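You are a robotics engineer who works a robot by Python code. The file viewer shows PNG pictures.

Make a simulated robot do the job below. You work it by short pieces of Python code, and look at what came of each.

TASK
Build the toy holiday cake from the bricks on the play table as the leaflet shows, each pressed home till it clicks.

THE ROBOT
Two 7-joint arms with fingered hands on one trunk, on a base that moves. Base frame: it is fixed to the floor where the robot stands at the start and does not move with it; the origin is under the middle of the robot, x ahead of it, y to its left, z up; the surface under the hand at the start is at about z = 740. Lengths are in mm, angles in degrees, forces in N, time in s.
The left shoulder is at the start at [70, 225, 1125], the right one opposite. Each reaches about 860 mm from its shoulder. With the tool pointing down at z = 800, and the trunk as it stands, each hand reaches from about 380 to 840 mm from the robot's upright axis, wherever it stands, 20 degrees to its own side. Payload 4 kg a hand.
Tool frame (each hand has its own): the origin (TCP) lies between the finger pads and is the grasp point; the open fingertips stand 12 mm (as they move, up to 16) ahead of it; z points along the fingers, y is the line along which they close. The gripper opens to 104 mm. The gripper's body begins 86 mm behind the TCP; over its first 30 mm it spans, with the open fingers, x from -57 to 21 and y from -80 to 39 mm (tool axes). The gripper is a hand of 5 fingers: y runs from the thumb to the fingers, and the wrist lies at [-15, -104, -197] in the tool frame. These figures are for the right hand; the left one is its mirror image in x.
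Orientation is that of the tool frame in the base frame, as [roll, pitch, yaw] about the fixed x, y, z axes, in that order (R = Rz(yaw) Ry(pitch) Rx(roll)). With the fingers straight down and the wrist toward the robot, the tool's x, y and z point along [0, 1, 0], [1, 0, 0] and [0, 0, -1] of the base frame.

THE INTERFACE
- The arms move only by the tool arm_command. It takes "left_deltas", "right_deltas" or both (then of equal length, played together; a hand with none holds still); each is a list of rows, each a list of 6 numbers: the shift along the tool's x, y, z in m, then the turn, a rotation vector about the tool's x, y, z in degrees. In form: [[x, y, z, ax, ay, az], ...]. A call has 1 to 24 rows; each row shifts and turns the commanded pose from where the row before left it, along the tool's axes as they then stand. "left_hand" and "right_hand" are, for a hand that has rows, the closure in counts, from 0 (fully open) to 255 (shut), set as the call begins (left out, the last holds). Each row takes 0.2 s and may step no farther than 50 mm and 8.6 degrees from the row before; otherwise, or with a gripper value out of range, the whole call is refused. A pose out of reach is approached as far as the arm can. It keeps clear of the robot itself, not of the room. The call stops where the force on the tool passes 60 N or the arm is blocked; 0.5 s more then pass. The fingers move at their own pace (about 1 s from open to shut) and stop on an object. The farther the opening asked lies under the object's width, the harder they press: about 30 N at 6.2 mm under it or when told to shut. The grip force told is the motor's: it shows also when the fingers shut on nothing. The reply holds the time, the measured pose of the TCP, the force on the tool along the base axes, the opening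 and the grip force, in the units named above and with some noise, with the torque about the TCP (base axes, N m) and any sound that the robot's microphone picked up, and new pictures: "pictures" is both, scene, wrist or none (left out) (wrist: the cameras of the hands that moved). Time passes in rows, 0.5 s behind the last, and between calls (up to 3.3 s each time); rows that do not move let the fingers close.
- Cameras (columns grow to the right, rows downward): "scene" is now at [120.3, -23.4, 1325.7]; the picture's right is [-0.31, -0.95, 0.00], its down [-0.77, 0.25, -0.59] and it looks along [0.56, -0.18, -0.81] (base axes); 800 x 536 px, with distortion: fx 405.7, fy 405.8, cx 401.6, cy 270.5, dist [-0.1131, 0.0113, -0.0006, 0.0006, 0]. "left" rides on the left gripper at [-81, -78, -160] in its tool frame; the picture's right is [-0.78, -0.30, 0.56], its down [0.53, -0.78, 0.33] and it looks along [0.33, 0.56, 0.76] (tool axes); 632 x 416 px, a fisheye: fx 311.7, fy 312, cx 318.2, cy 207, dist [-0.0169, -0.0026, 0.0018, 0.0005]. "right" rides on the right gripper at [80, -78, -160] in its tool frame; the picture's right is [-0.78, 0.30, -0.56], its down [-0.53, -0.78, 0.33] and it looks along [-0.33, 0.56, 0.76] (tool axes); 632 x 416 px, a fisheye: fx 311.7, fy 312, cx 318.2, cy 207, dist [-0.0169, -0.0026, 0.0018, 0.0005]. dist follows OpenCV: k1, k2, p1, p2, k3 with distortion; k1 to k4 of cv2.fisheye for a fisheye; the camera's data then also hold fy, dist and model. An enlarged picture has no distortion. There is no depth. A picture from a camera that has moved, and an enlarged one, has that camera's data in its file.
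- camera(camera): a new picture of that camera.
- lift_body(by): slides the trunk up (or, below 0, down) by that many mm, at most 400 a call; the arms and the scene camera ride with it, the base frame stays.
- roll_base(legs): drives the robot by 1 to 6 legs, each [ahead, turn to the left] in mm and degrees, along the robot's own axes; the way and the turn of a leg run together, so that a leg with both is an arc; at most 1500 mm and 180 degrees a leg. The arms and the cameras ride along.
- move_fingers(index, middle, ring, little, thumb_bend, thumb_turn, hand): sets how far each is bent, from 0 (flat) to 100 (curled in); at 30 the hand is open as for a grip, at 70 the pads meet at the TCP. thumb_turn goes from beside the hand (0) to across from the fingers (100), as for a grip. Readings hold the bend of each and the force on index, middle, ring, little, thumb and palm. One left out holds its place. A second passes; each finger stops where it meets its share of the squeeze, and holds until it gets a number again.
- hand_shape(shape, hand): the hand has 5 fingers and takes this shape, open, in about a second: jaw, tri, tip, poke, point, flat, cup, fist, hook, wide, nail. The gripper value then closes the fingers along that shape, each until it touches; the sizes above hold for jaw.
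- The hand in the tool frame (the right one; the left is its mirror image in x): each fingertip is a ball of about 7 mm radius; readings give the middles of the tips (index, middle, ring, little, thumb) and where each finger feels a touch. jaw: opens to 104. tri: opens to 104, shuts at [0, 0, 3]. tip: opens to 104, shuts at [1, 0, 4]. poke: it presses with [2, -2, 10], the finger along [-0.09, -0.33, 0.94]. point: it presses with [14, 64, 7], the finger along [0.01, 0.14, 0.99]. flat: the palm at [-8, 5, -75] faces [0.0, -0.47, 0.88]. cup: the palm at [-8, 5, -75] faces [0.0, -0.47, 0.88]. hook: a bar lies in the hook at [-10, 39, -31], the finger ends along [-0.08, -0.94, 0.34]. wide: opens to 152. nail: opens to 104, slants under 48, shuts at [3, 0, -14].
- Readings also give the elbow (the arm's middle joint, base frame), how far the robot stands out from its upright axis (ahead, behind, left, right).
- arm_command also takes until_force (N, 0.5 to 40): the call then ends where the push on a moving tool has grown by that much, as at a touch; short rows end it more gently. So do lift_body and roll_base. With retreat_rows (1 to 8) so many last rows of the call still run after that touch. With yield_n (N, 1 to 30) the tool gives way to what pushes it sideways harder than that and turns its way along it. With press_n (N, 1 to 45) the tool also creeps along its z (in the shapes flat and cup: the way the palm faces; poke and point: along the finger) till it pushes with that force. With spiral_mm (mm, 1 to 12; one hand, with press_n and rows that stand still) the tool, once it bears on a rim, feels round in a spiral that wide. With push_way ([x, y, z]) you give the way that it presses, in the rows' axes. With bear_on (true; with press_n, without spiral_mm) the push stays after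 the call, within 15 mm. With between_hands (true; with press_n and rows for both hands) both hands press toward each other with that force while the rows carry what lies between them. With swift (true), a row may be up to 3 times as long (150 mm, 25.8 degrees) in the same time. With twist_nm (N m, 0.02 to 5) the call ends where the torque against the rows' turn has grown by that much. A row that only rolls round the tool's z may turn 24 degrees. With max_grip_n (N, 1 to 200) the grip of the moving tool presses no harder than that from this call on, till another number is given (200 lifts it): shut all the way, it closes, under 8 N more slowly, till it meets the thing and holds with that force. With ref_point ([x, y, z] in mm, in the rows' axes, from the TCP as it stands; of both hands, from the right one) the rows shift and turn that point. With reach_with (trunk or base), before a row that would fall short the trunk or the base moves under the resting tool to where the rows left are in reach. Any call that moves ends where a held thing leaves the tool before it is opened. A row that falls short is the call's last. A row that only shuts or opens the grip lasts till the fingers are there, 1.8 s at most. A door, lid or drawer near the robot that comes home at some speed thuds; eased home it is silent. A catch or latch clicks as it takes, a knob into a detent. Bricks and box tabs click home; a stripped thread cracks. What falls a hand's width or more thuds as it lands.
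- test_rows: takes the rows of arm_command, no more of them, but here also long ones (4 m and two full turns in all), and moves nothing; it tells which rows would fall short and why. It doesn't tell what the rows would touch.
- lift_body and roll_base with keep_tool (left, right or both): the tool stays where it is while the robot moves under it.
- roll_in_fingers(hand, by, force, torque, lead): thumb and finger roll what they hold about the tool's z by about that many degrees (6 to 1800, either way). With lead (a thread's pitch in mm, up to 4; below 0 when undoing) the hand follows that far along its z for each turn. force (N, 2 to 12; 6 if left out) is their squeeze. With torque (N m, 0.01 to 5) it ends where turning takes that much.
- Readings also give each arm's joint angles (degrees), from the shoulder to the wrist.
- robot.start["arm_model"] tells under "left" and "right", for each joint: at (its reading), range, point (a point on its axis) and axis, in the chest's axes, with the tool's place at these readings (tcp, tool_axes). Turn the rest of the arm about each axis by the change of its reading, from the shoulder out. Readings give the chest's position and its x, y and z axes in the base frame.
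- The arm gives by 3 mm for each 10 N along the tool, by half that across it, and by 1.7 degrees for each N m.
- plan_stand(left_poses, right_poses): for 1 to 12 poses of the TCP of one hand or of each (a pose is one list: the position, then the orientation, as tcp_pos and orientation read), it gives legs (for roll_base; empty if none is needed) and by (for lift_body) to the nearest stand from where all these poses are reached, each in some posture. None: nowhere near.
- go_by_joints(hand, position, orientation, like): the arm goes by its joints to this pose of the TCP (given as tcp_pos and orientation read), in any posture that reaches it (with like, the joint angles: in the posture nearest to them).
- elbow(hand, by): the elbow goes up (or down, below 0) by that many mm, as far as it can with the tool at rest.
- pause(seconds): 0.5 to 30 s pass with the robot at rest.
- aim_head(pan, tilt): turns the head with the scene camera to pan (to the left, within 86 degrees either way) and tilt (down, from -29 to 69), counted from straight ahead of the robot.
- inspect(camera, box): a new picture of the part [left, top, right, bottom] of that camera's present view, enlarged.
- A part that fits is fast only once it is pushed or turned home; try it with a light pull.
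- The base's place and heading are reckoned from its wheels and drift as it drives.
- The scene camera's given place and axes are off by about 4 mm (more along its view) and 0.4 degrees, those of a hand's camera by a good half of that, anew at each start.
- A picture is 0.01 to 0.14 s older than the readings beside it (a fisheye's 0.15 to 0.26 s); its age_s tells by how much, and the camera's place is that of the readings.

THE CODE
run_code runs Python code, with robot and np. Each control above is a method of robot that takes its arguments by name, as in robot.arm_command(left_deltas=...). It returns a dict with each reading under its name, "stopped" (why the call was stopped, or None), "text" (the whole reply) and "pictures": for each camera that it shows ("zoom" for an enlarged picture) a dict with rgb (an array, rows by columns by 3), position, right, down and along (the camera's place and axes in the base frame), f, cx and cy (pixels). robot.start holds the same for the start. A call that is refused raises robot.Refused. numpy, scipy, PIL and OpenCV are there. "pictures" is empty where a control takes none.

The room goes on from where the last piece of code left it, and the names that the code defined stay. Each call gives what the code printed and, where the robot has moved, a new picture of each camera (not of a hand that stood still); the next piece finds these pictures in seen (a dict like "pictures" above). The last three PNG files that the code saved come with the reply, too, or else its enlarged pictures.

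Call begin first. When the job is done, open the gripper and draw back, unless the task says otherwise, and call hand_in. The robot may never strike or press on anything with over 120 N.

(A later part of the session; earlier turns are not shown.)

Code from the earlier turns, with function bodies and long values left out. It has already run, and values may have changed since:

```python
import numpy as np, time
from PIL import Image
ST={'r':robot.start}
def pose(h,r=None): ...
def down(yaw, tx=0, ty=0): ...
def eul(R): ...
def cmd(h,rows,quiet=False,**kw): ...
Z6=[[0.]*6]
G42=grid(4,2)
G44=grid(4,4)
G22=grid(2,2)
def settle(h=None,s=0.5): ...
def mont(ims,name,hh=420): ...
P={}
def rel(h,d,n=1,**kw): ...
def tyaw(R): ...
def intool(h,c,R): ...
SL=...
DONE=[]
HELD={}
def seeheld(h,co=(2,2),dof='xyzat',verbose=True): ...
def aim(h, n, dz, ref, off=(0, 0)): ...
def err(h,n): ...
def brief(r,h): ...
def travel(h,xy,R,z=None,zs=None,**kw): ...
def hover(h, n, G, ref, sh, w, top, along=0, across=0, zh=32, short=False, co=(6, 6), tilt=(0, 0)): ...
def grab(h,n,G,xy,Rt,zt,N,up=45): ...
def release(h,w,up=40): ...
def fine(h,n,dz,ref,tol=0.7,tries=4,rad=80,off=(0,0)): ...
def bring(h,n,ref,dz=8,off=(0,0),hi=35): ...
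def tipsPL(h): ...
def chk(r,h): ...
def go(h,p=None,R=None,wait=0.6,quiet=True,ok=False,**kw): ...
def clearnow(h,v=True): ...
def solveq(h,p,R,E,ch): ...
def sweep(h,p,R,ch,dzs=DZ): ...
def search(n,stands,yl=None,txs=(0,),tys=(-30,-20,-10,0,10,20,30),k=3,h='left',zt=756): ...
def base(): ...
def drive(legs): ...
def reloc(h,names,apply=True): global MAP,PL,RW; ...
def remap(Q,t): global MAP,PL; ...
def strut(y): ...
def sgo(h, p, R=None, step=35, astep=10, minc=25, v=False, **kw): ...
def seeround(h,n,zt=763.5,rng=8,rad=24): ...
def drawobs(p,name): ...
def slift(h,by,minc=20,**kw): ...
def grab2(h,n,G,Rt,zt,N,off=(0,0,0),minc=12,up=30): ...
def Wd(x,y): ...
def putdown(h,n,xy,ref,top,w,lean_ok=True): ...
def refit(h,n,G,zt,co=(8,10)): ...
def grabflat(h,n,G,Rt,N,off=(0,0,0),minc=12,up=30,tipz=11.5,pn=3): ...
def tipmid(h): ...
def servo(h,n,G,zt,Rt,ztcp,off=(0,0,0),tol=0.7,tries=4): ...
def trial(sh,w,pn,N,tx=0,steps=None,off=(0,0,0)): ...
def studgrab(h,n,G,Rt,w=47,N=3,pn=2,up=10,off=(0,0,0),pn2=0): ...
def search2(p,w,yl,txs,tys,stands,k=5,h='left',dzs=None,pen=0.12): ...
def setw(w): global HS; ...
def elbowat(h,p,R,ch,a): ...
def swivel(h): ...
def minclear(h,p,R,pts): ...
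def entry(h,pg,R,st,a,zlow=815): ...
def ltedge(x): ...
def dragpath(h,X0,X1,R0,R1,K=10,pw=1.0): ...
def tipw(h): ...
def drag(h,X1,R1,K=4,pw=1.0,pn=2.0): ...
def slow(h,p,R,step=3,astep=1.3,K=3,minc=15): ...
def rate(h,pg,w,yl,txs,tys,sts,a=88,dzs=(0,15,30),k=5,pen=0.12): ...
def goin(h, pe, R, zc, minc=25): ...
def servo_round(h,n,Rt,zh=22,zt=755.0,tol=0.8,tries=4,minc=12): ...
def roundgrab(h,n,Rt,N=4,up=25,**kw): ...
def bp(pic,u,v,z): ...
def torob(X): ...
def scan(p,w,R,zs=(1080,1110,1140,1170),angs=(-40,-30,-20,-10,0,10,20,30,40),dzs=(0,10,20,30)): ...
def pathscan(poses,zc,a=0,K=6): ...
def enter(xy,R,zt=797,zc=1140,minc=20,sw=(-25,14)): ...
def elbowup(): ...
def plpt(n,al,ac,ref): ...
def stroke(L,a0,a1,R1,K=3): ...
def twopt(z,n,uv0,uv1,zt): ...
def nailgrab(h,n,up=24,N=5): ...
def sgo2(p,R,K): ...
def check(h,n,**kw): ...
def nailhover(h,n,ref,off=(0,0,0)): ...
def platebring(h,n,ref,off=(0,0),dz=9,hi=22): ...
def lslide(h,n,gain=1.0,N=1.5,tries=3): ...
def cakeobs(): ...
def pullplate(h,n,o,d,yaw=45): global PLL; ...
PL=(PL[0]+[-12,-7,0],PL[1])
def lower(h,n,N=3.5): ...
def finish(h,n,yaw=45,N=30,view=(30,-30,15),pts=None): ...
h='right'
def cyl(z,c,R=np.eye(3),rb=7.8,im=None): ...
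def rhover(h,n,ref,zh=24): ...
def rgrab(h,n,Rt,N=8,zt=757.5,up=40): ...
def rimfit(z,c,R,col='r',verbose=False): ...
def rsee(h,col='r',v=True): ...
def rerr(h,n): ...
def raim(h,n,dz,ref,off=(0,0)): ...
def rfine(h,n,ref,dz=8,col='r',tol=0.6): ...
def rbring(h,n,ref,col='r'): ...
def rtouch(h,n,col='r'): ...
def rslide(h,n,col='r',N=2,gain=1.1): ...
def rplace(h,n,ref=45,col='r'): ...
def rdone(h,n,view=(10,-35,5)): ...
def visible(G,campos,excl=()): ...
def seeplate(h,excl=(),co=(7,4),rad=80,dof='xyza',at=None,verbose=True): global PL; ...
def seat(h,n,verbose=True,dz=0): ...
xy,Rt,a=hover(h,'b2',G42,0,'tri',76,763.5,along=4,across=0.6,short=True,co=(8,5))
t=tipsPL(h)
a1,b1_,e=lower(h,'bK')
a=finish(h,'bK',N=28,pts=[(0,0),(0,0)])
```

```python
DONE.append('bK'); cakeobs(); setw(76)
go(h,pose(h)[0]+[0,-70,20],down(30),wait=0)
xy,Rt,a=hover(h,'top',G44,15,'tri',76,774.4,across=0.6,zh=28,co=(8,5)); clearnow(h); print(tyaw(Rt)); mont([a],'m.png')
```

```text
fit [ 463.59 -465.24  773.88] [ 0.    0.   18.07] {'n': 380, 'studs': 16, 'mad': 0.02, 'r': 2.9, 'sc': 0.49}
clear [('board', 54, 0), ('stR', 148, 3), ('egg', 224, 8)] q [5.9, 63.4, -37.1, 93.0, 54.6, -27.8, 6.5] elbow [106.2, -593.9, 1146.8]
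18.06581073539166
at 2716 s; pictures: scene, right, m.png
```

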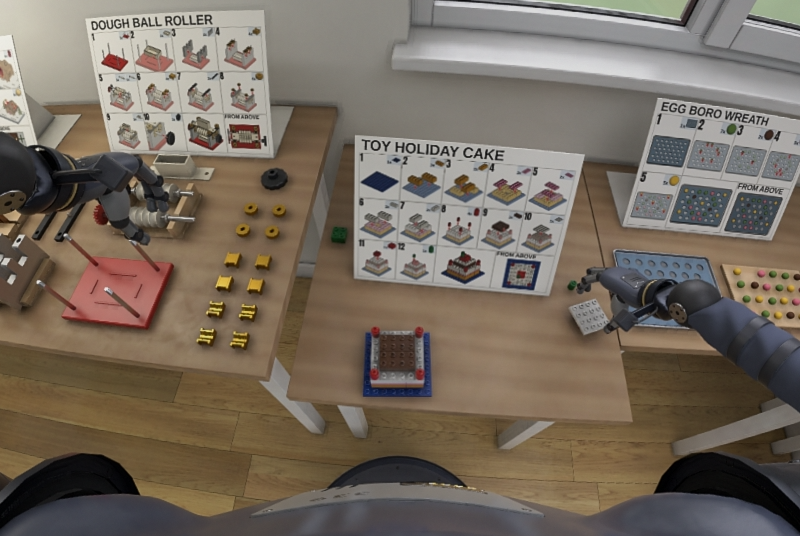

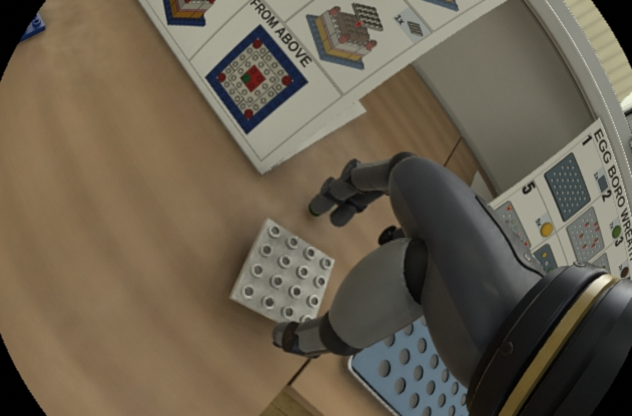

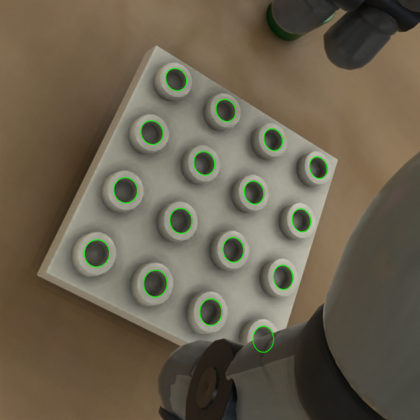

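```python
go(h,[xy[0],xy[1],784],Rt,step=8,until_force=4)
refit(h,'top',G44,774.4,co=(3,2)); c,R=P['top']; pm,Rm=pose(h)
chk(rel(h,c+Rt@[0,0.6,0]+[0,0,-4.0]-pm,n=8,until_force=2.5,quiet=True),h); settle()
for k in range(4):
    refit(h,'top',G44,774.4,co=(3,2)); c,R=P['top']; ct=intool(h,c,R)[0]; print('in tool',ct)
    if abs(ct[2]+4.0)<0.8 and abs(ct[0])<2.5 and abs(ct[1]+0.6)<2.5: break
    chk(rel(h,pose(h)[1]@(ct-[0,-0.6,-4.0]),n=2,until_force=2.5,quiet=True),h); settle()
r=cmd(h,Z6*3,grip=255,max_grip_n=9); HELD[h]=(G44,)+intool(h,c,R)
chk(rel(h,[0,0,14],n=5,quiet=True),h); settle(s=2); brief(ST['r'],h); a=seeheld(h,co=(4,4)); mont([a],'m.png')
```

```text
fit [ 463.18 -464.86  775.26] [ 0.    0.   18.08] {'n': 364, 'studs': 15, 'mad': 0.02, 'r': 2.9, 'sc': 0.48}
fit [ 463.57 -465.24  774.84] [ 0.    0.   18.08] {'n': 316, 'studs': 13, 'mad': 0.03, 'r': 2.9, 'sc': 0.43}
in tool [ 0.19  0.27 -5.34]
fit [ 463.39 -465.26  774.88] [ 0.    0.   18.06] {'n': 316, 'studs': 13, 'mad': 0.03, 'r': 2.9, 'sc': 0.43}
in tool [-0.15 -0.04 -4.08]
r t=2723.5 p=[463.5, -465.1, 770.9] F=[0.2, 0.0, 0.7] w=58.4 gf=8.9 ff=[4.6, 4.2, 0.0, 0.0, 8.9, 0.0] {'right_mean force': [0.17, -0.04, 0.14], 'right_touch': [[8.0, 32.0, 4.1], [-9.1, 31.7, 4.1], None, None, [0.0, -32.0, 2.5]], 'stops so far': 4}
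r t=2726.8 p=[462.7, -465.1, 784.7] F=[-0.5, -0.1, 0.2] w=58.4 gf=8.9 ff=[4.5, 4.3, 0.1, 0.0, 9.0, 0.0] {'right_mean force': [-0.05, 0.18, -0.23], 'right_touch': [[8.5, 30.6, 4.1], [-9.2, 32.4, 4.0], None, None, [0.1, -32.2, 2.8]], 'stops so far': 4}
held in tool [-0.12 -0.08 -3.81] rpy [-0.94  0.23 17.98] (13, 0.0)
at 2727 s; pictures: scene, right, m.png
```

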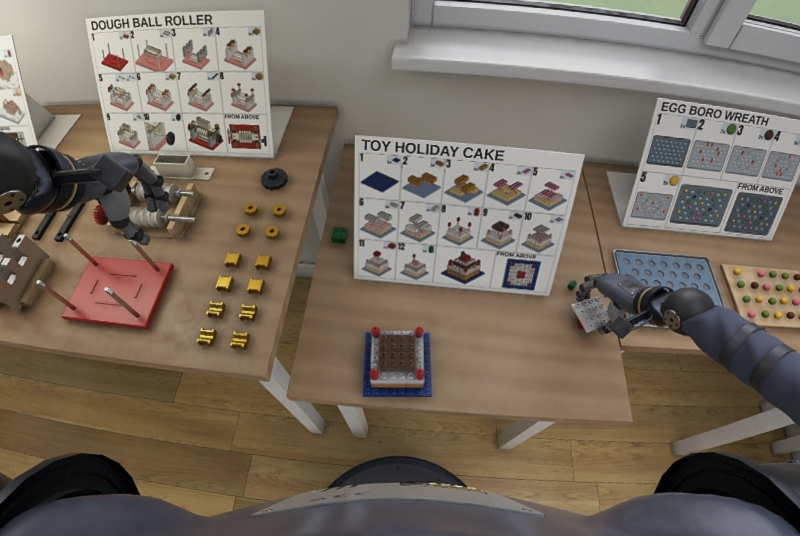

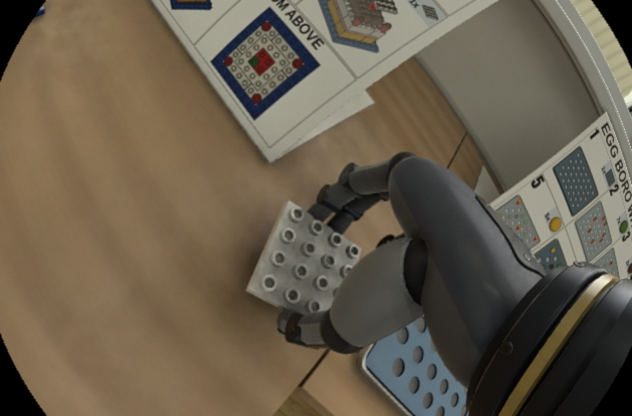

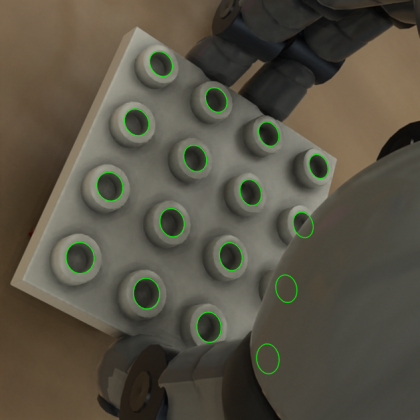

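```python
a1,b1_,e=bring(h,'top',0,dz=9,hi=30); a1,b1_,e=lower(h,'top',N=2.5); mont([a1,b1_],'m.png')
```

```text
plate [372.26 -74.98 751.62] yaw 0.52 moved [ 1.35 -0.22  1.44] 26 26 0.06
top off xyz [-0.61  1.73 29.57] yaw -0.97 lean [ 0.04 -1.36]
top off xyz [-0.38 -1.17  9.57] yaw 1.21 lean [-0.29 -0.02]
top off xyz [-0.25  1.7   8.11] yaw -0.75 lean [0.39 0.69]
top off xyz [-0.02 -0.66  9.54] yaw -0.28 lean [-0.17  0.19]
top off xyz [-0.02 -0.66  9.54] yaw -0.28 lean [-0.17  0.19]
top off xyz [ 0.19 -0.04  3.74] yaw -0.00 lean [0.09 0.21]
at 2740 s; pictures: scene, right, m.png
```

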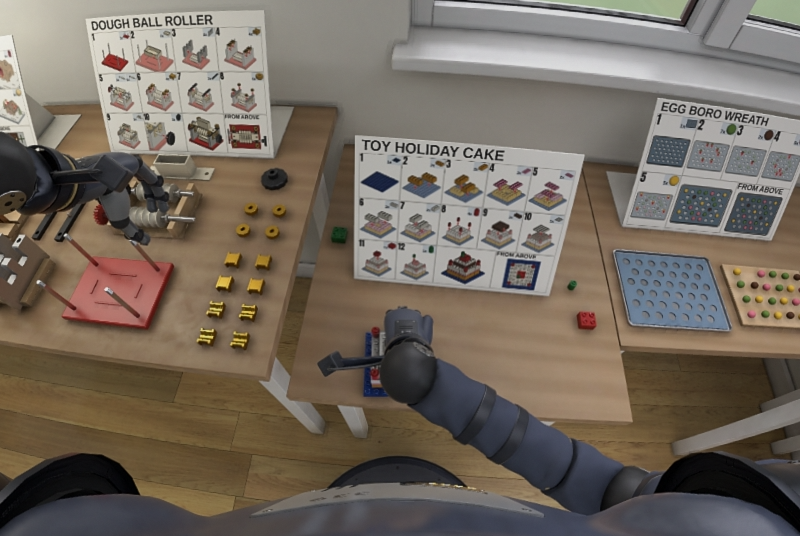

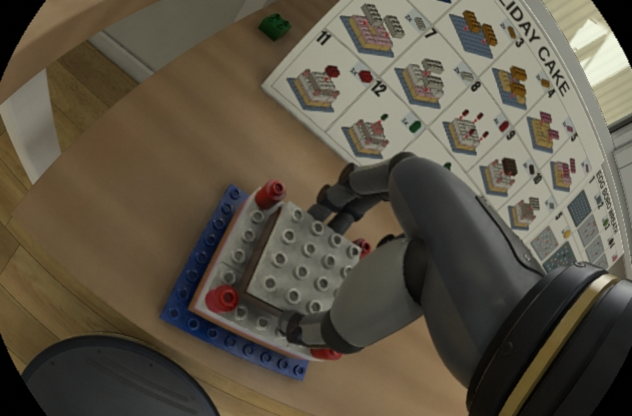

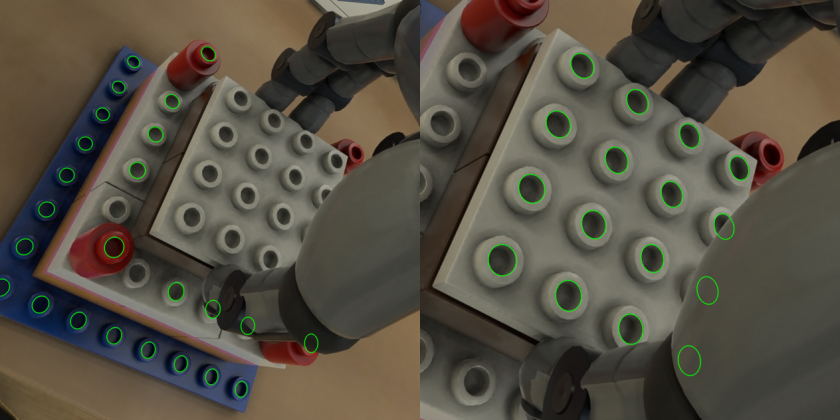

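```python
cmd(h,Z6*4,press_n=3,quiet=True); release(h,74,up=50); a0=check(h,'top',dz=3)
a=finish(h,'top',N=32,pts=[(0,0)]); mont([a0,a],'m.png')
```

```text
plate [371.84 -74.27 750.7 ] yaw 0.84 moved [0.45 1.72 0.31] 24 26 0.06
top seat [ 0.06 -0.09  3.47] yaw 0.04 lean [-0.12 -0.01] (16, 0.03) (16, 0.06)
index [-1.44  1.35 74.54] thumb [-14.51 -10.89 114.37]
r t=2755.0 p=[372.6, -76.1, 825.8] F=[-3.5, -6.5, 31.0] w=0.2 gf=0.0 ff=[31.9, 0.0, 0.0, 0.0, 0.0, 0.1] {'right_mean force': [-1.63, -5.03, 28.28], 'right_touch': [[0.5, 1.2, 9.1], None, None, None, None], 'stops so far': 4}
(0, 0) [None]
plate [373.56 -73.24 750.84] yaw 0.69 moved [ 1.69  2.72 -1.  ] 25 25 0.09
top seat [0.38 0.37 1.9 ] yaw -0.04 lean [1.78 1.67] (16, 0.03) (13, 0.04)
at 2759 s; pictures: scene, right, m.png
```

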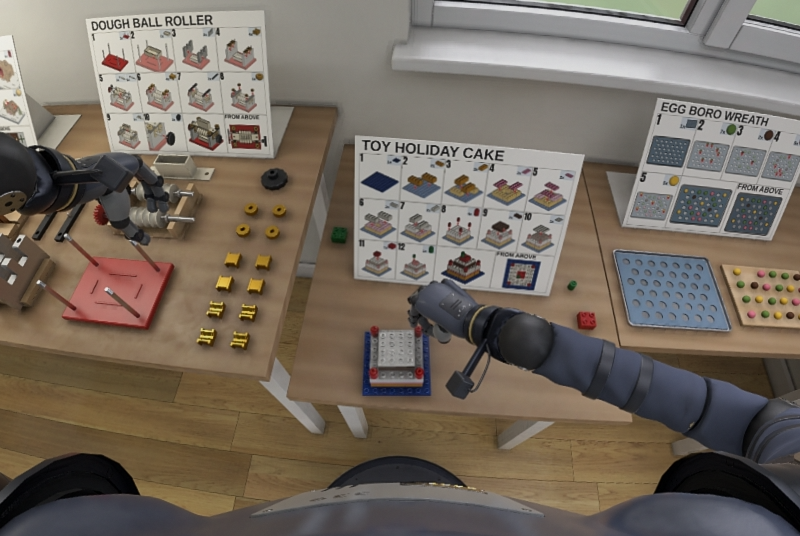

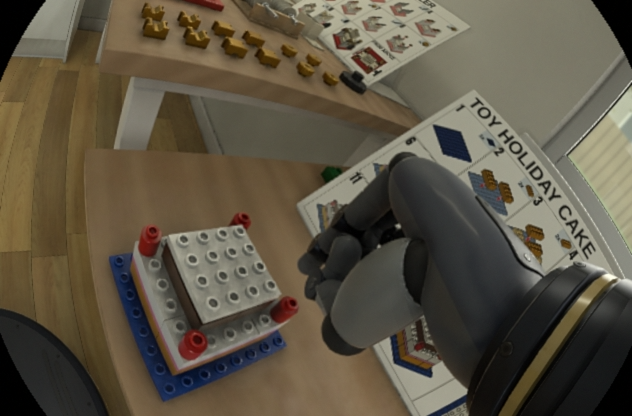

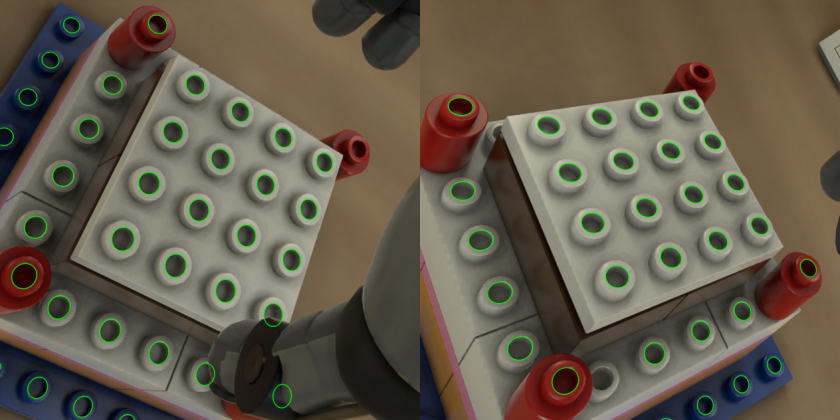

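```python
import inspect
a=finish(h,'top',N=34,pts=[(-16,-16)])
mont([a],'a.png') if False else None
print(PL)
```

```text
index [-16.68 -17.75  74.72] thumb [-29.49 -30.52 114.95]
r t=2767.0 p=[358.4, -92.6, 825.3] F=[-3.7, -8.5, 33.6] w=0.2 gf=0.0 ff=[34.0, 0.0, 0.0, 0.0, 0.0, 0.0] {'right_mean force': [-0.99, -5.74, 28.93], 'right_touch': [[0.6, 2.8, 9.6], None, None, None, None], 'stops so far': 4}
(-16, -16) [None]
plate [374.92 -71.52 751.32] yaw 0.73 moved [ 3.2   1.1  -1.03] 24 24 0.08
top seat [-0.08 -0.12  0.85] yaw -0.04 lean [-1.03 -1.27] (16, 0.03) (11, 0.04)
(array([374.92, -71.52, 751.32]), array([[ 1.  , -0.01,  0.  ],
       [ 0.01,  1.  ,  0.  ],
       [ 0.  ,  0.  ,  1.  ]]))
at 2771 s; pictures: scene, right, 3600_zoom.png, 3610_zoom.png, 3612_zoom.png
```

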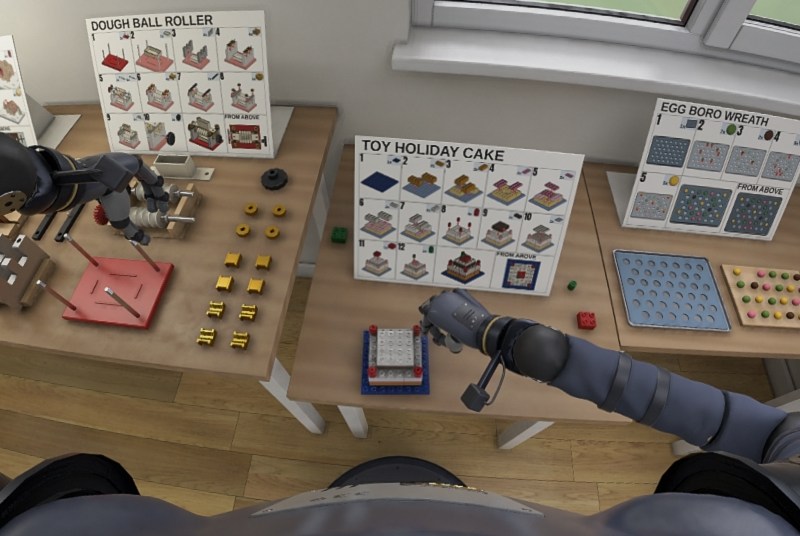

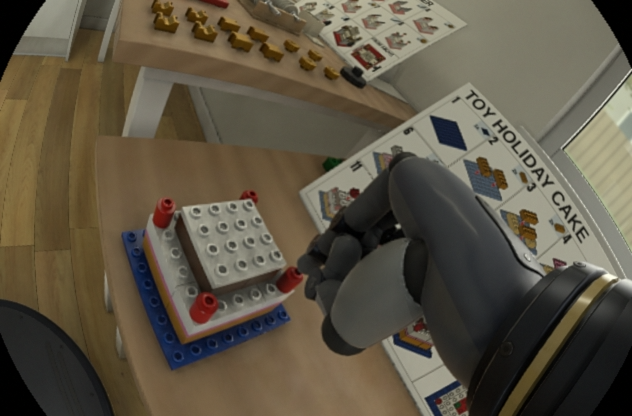

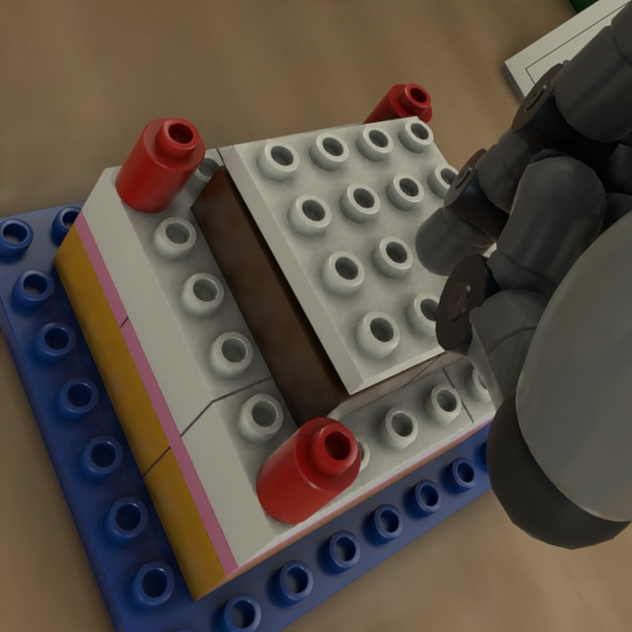

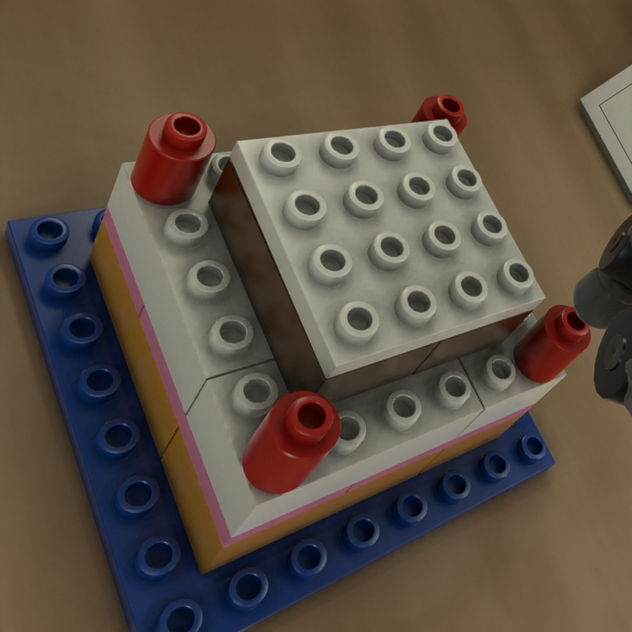

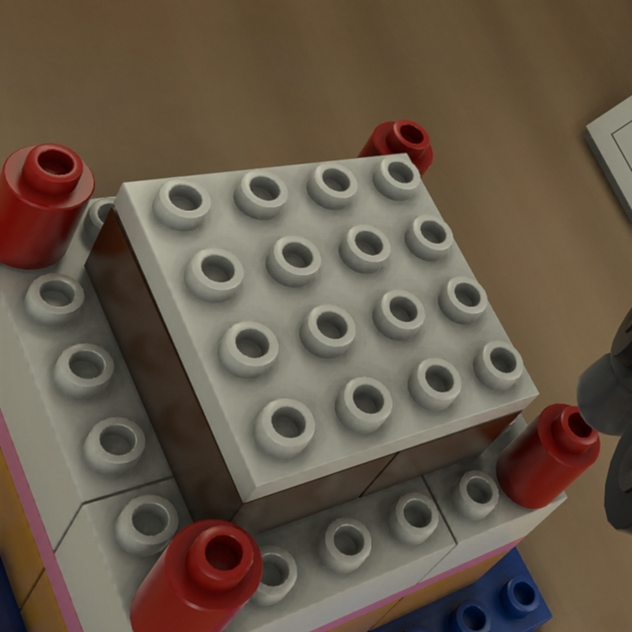

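```python
a=finish(h,'top',N=38,pts=[(16,16),(0,0)])
```

```text
index [17.38 17.16 72.98] thumb [  4.14   3.63 113.11]
r t=2778.8 p=[394.1, -58.3, 824.1] F=[-4.2, -7.3, 37.3] w=0.2 gf=0.1 ff=[38.0, 0.1, 0.0, 0.0, 0.1, 0.0] {'right_mean force': [-2.33, -5.66, 32.27], 'right_touch': [[1.0, 1.9, 9.7], None, None, None, None], 'stops so far': 4}
(16, 16) [None]
index [ 0.81 -0.83 72.75] thumb [-12.94 -13.97 112.49]
r t=2788.8 p=[385.8, -70.0, 824.0] F=[-1.1, -6.7, 37.3] w=0.2 gf=0.0 ff=[38.4, 0.0, 0.0, 0.0, 0.0, 0.1] {'right_mean force': [-1.62, -4.99, 32.91], 'right_touch': [[0.0, 0.7, 8.1], None, None, None, None], 'stops so far': 4}
(0, 0) [None]
plate [386.49 -65.45 751.43] yaw 0.09 moved [ 4.35  2.43 -0.46] 25 25 0.09
top seat [0.12 0.06 0.32] yaw -0.01 lean [0.32 0.11] (16, 0.03) (13, 0.04)
at 2793 s; pictures: scene, right, 3627_zoom.png, 3637_zoom.png, 3639_zoom.png
```

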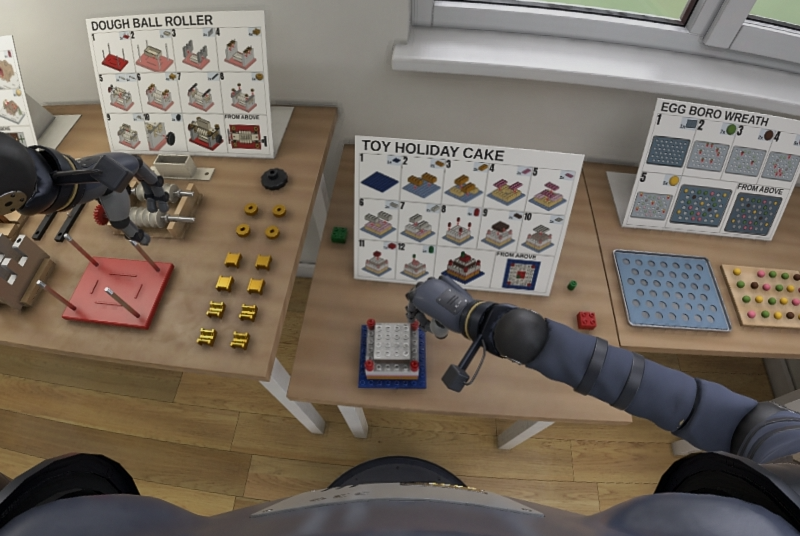

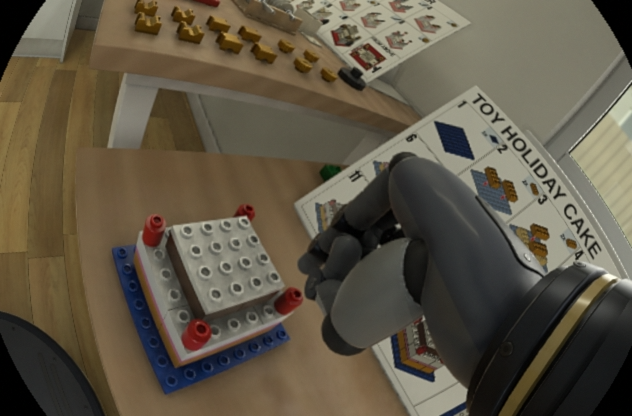

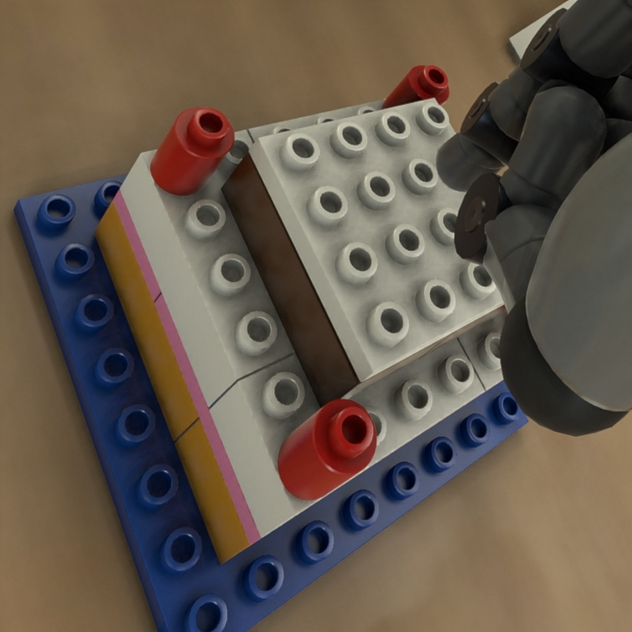

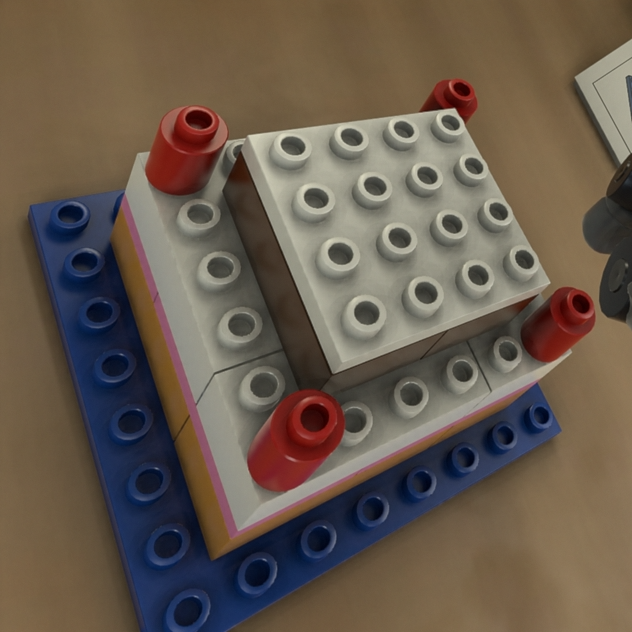

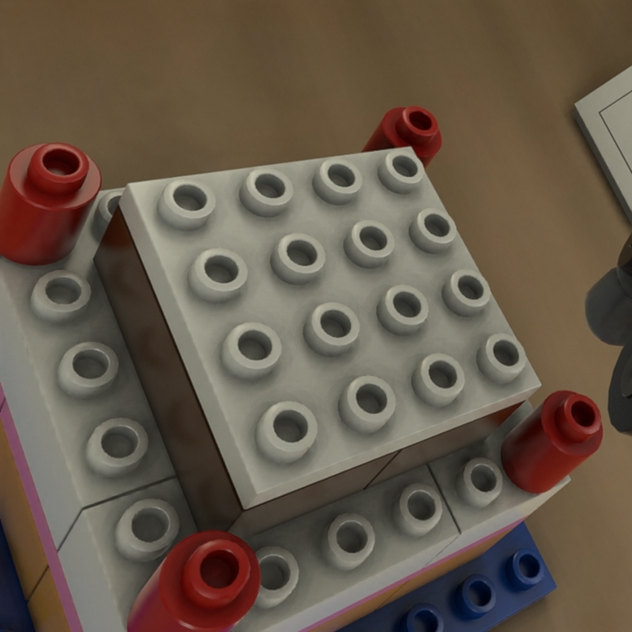

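```python
a=finish(h,'top',N=40,pts=[(-16,-16),(-16,16)])
```

```text
index [-16.32 -17.29  73.08] thumb [-29.44 -30.07 113.91]
r t=2800.8 p=[372.5, -82.0, 824.2] F=[1.5, -3.2, 37.2] w=0.2 gf=0.0 ff=[39.8, 0.0, 0.0, 0.1, 0.1, 0.1] {'right_mean force': [0.78, -4.77, 34.15], 'right_touch': [[2.8, -1.3, 8.3], None, None, None, None], 'heard': 'click', 'stops so far': 4}
(-16, -16) ['click']
plate [385.76 -67.55 751.61] yaw 0.02 moved [-0.62 -2.02  0.46] 22 24 0.07
top seat [0.02 0.02 0.06] yaw -0.03 lean [-0.43 -0.36] (16, 0.02) (10, 0.03)
at 2805 s; pictures: scene, right, 3644_zoom.png, 3654_zoom.png, 3656_zoom.png
```

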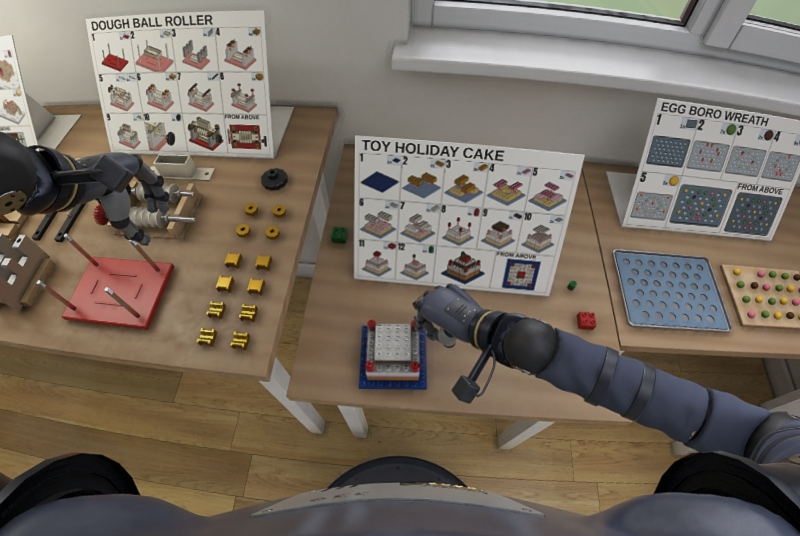

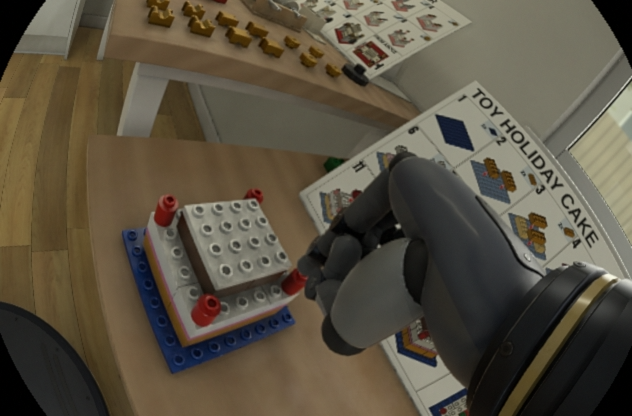

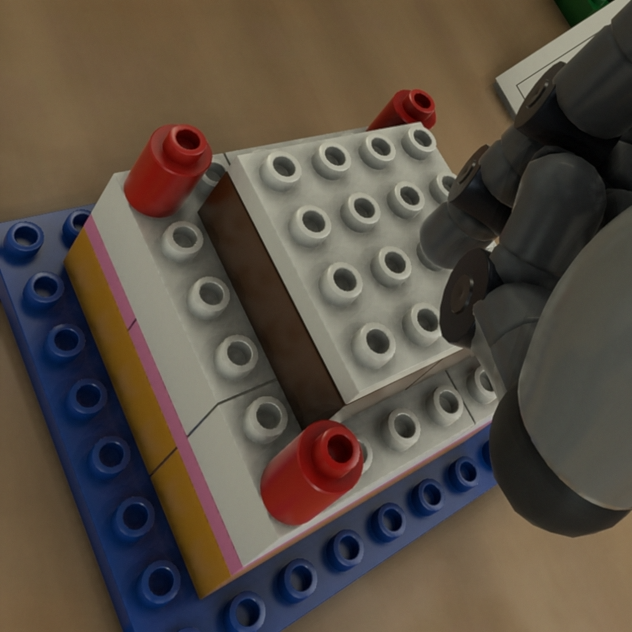

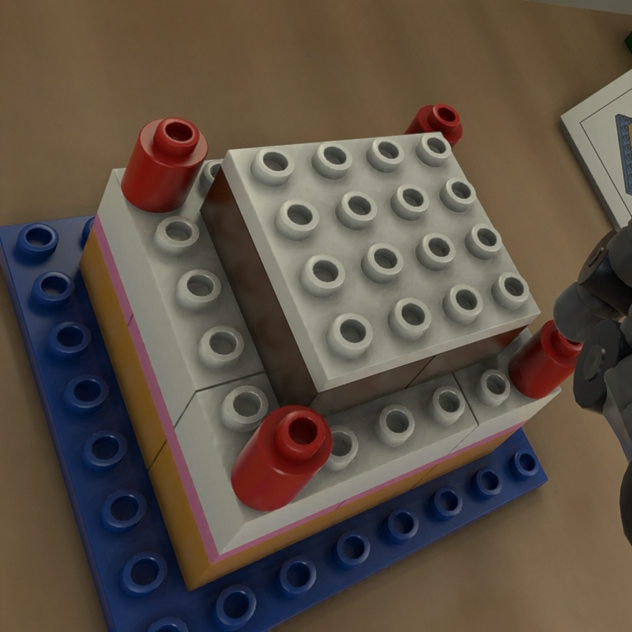

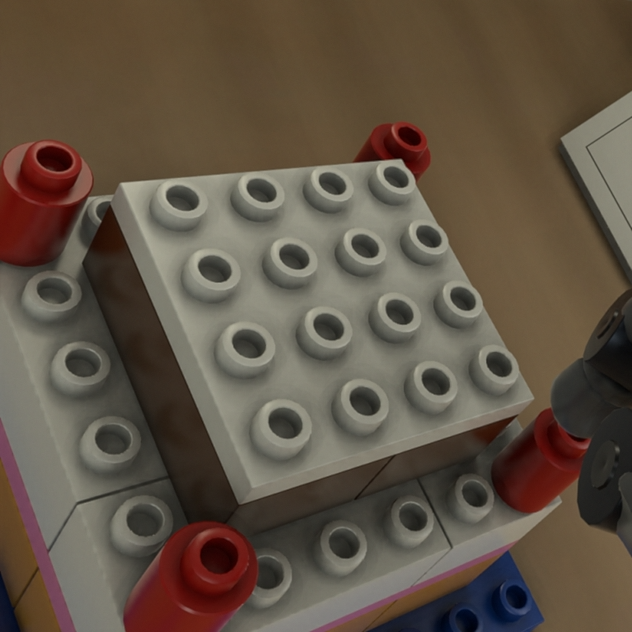

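```python
a=finish(h,'top',N=40,pts=[(16,16)])
print(SL['top'],SL['red'],SL['grn'],SL['bF'],SL['bK'])
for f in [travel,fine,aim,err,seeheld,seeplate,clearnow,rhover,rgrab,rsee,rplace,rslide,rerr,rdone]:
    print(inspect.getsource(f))
```

```text
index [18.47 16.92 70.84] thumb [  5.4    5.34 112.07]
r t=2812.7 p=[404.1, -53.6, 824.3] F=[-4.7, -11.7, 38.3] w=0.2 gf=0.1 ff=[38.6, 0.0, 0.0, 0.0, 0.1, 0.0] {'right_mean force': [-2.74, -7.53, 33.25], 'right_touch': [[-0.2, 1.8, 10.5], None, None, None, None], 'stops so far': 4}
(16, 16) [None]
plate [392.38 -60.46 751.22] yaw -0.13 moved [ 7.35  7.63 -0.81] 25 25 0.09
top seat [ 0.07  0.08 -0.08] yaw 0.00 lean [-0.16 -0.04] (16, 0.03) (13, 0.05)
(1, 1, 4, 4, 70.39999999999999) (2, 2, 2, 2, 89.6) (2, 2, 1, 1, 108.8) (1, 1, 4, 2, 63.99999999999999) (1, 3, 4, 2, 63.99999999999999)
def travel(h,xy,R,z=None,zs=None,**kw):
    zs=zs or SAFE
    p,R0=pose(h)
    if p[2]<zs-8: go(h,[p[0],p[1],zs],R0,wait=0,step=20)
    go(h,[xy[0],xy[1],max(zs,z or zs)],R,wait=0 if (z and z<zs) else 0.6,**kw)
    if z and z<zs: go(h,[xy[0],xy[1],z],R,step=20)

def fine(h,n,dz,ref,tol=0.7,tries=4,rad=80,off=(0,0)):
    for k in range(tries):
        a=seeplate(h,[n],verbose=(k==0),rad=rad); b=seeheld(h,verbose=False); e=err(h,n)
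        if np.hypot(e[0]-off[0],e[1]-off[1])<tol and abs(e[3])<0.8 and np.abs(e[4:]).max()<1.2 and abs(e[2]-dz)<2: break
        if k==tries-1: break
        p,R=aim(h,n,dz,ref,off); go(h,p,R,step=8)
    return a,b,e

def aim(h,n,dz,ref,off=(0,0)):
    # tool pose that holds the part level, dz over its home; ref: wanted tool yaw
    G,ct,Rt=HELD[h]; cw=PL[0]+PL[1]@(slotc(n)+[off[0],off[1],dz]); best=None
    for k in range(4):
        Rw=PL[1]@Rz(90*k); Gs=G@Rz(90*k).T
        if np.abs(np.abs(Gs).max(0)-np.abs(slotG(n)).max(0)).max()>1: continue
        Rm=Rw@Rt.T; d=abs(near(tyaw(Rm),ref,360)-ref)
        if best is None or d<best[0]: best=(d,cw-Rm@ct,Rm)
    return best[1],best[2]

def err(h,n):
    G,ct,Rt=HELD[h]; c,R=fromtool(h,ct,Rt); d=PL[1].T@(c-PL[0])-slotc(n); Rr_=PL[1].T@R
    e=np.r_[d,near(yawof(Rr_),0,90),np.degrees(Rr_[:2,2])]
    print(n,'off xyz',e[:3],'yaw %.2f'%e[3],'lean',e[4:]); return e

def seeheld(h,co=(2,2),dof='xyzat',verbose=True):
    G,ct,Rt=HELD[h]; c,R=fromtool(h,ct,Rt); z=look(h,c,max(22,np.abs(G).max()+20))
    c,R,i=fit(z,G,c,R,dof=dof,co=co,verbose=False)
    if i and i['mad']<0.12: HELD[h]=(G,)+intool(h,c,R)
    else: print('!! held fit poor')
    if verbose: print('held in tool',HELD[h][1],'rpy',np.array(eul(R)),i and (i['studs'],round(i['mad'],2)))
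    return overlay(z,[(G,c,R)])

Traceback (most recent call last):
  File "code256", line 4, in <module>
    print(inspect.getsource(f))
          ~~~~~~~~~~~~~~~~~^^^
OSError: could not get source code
at 2817 s; pictures: scene, right, 3661_zoom.png, 3671_zoom.png, 3673_zoom.png
```

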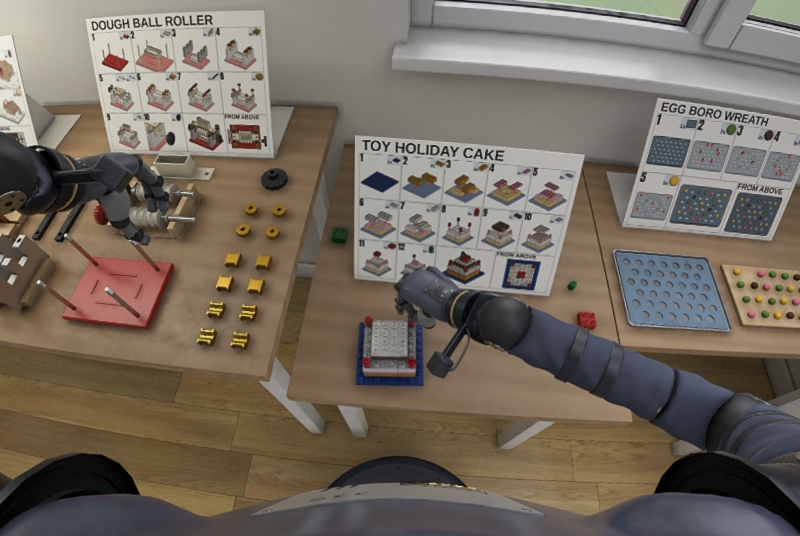

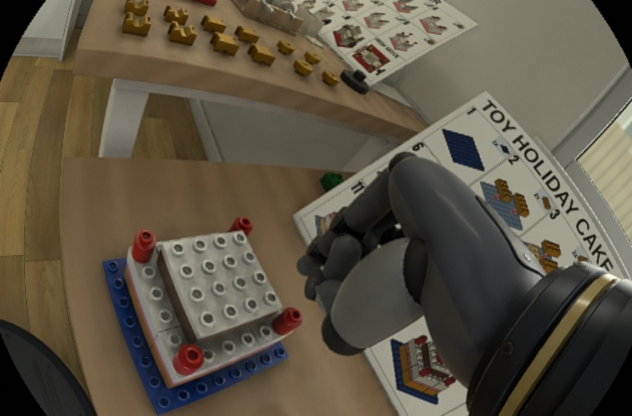

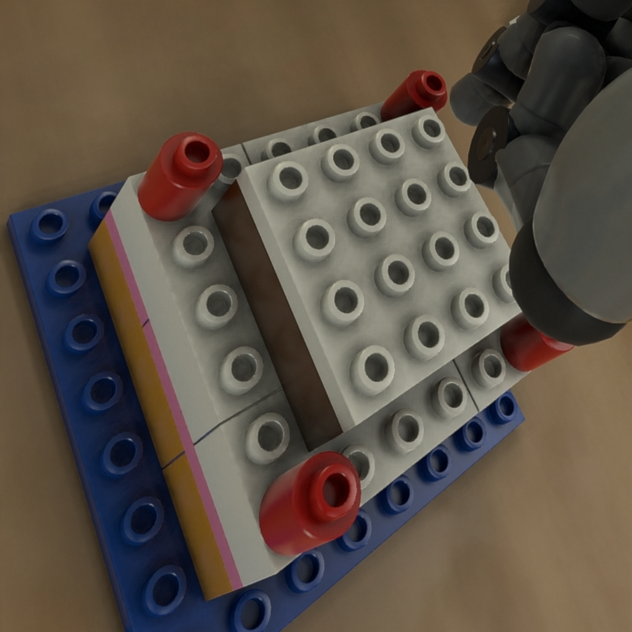

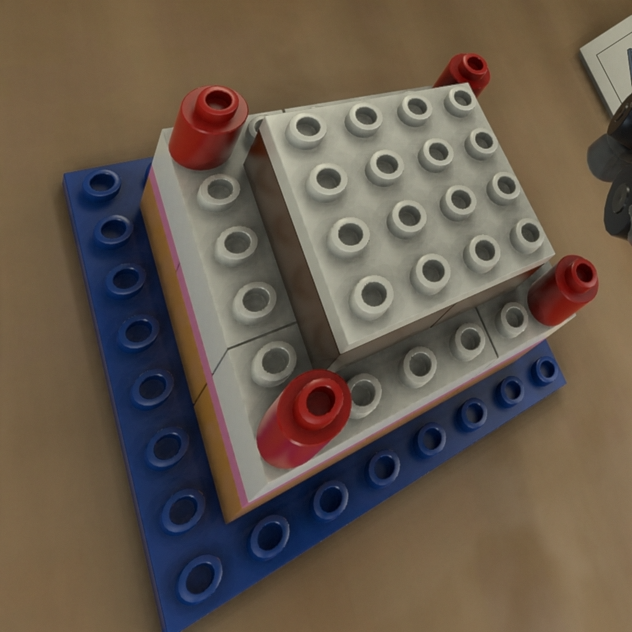

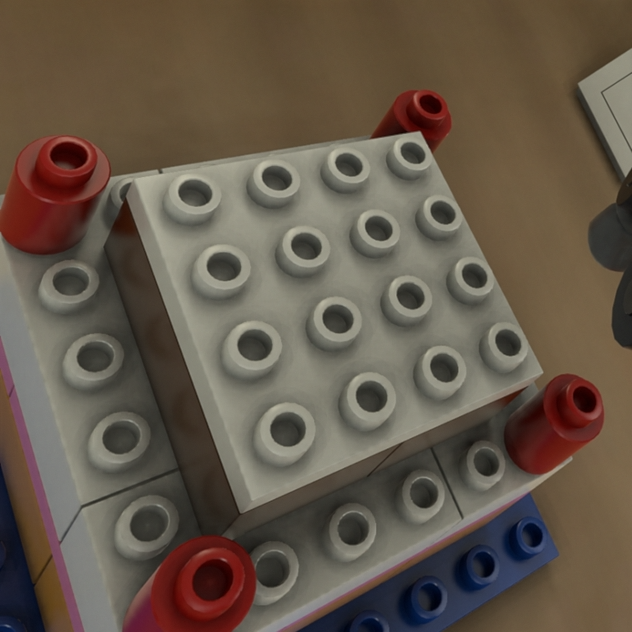

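```python
DONE.append('top'); cakeobs(); SAFE=895
print(P['red'],P['g'])
```

```text
(array([ 461.71, -465.45,  763.5 ]), array([[ 1.  ,  0.08,  0.  ],
       [-0.08,  1.  ,  0.  ],
       [ 0.  ,  0.  ,  1.  ]])) (array([ 544.72, -450.66,  763.5 ]), array([[ 1.  , -0.01,  0.  ],
       [ 0.01,  1.  ,  0.  ],
       [ 0.  ,  0.  ,  1.  ]]))
at 2817 s; pictures: none, as the robot has not moved
```

```python
pm,Rm=pose(h); go(h,[pm[0]-10,pm[1]-20,SAFE+5],Rm,step=15)
xy,Rt,a=hover(h,'red',G22,0,'tri',43,763.5); print(xy,eul(Rt),P['red']); clearnow(h)
Image.fromarray(a).save('a.png')
z=robot.inspect(camera='scene',box=[350,235,450,300]); Image.fromarray(z['pictures']['zoom']['rgb']).save('b.png')
z=robot.inspect(camera='scene',box=[435,235,555,305]); Image.fromarray(z['pictures']['zoom']['rgb']).save('c.png')
```

```text
fit [ 463.27 -465.07  763.94] [ 0.    0.   -4.75] {'n': 100, 'studs': 4, 'mad': 0.01, 'r': 2.92, 'sc': 0.5}
[ 463.27 -465.07] [180.0, 0.0, 85.25276872981271] (array([ 463.27, -465.07,  763.94]), array([[ 1.  ,  0.08,  0.  ],
       [-0.08,  1.  ,  0.  ],
       [ 0.  ,  0.  ,  1.  ]]))
clear [('board', 70, 2), ('stR', 164, 5), ('egg', 235, 2)] q [5.6, 62.4, -40.8, 97.9, 20.7, -37.1, 55.5] elbow [106.8, -591.1, 1137.2]
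at 2825 s; pictures: scene, right, a.png, b.png, c.png
```

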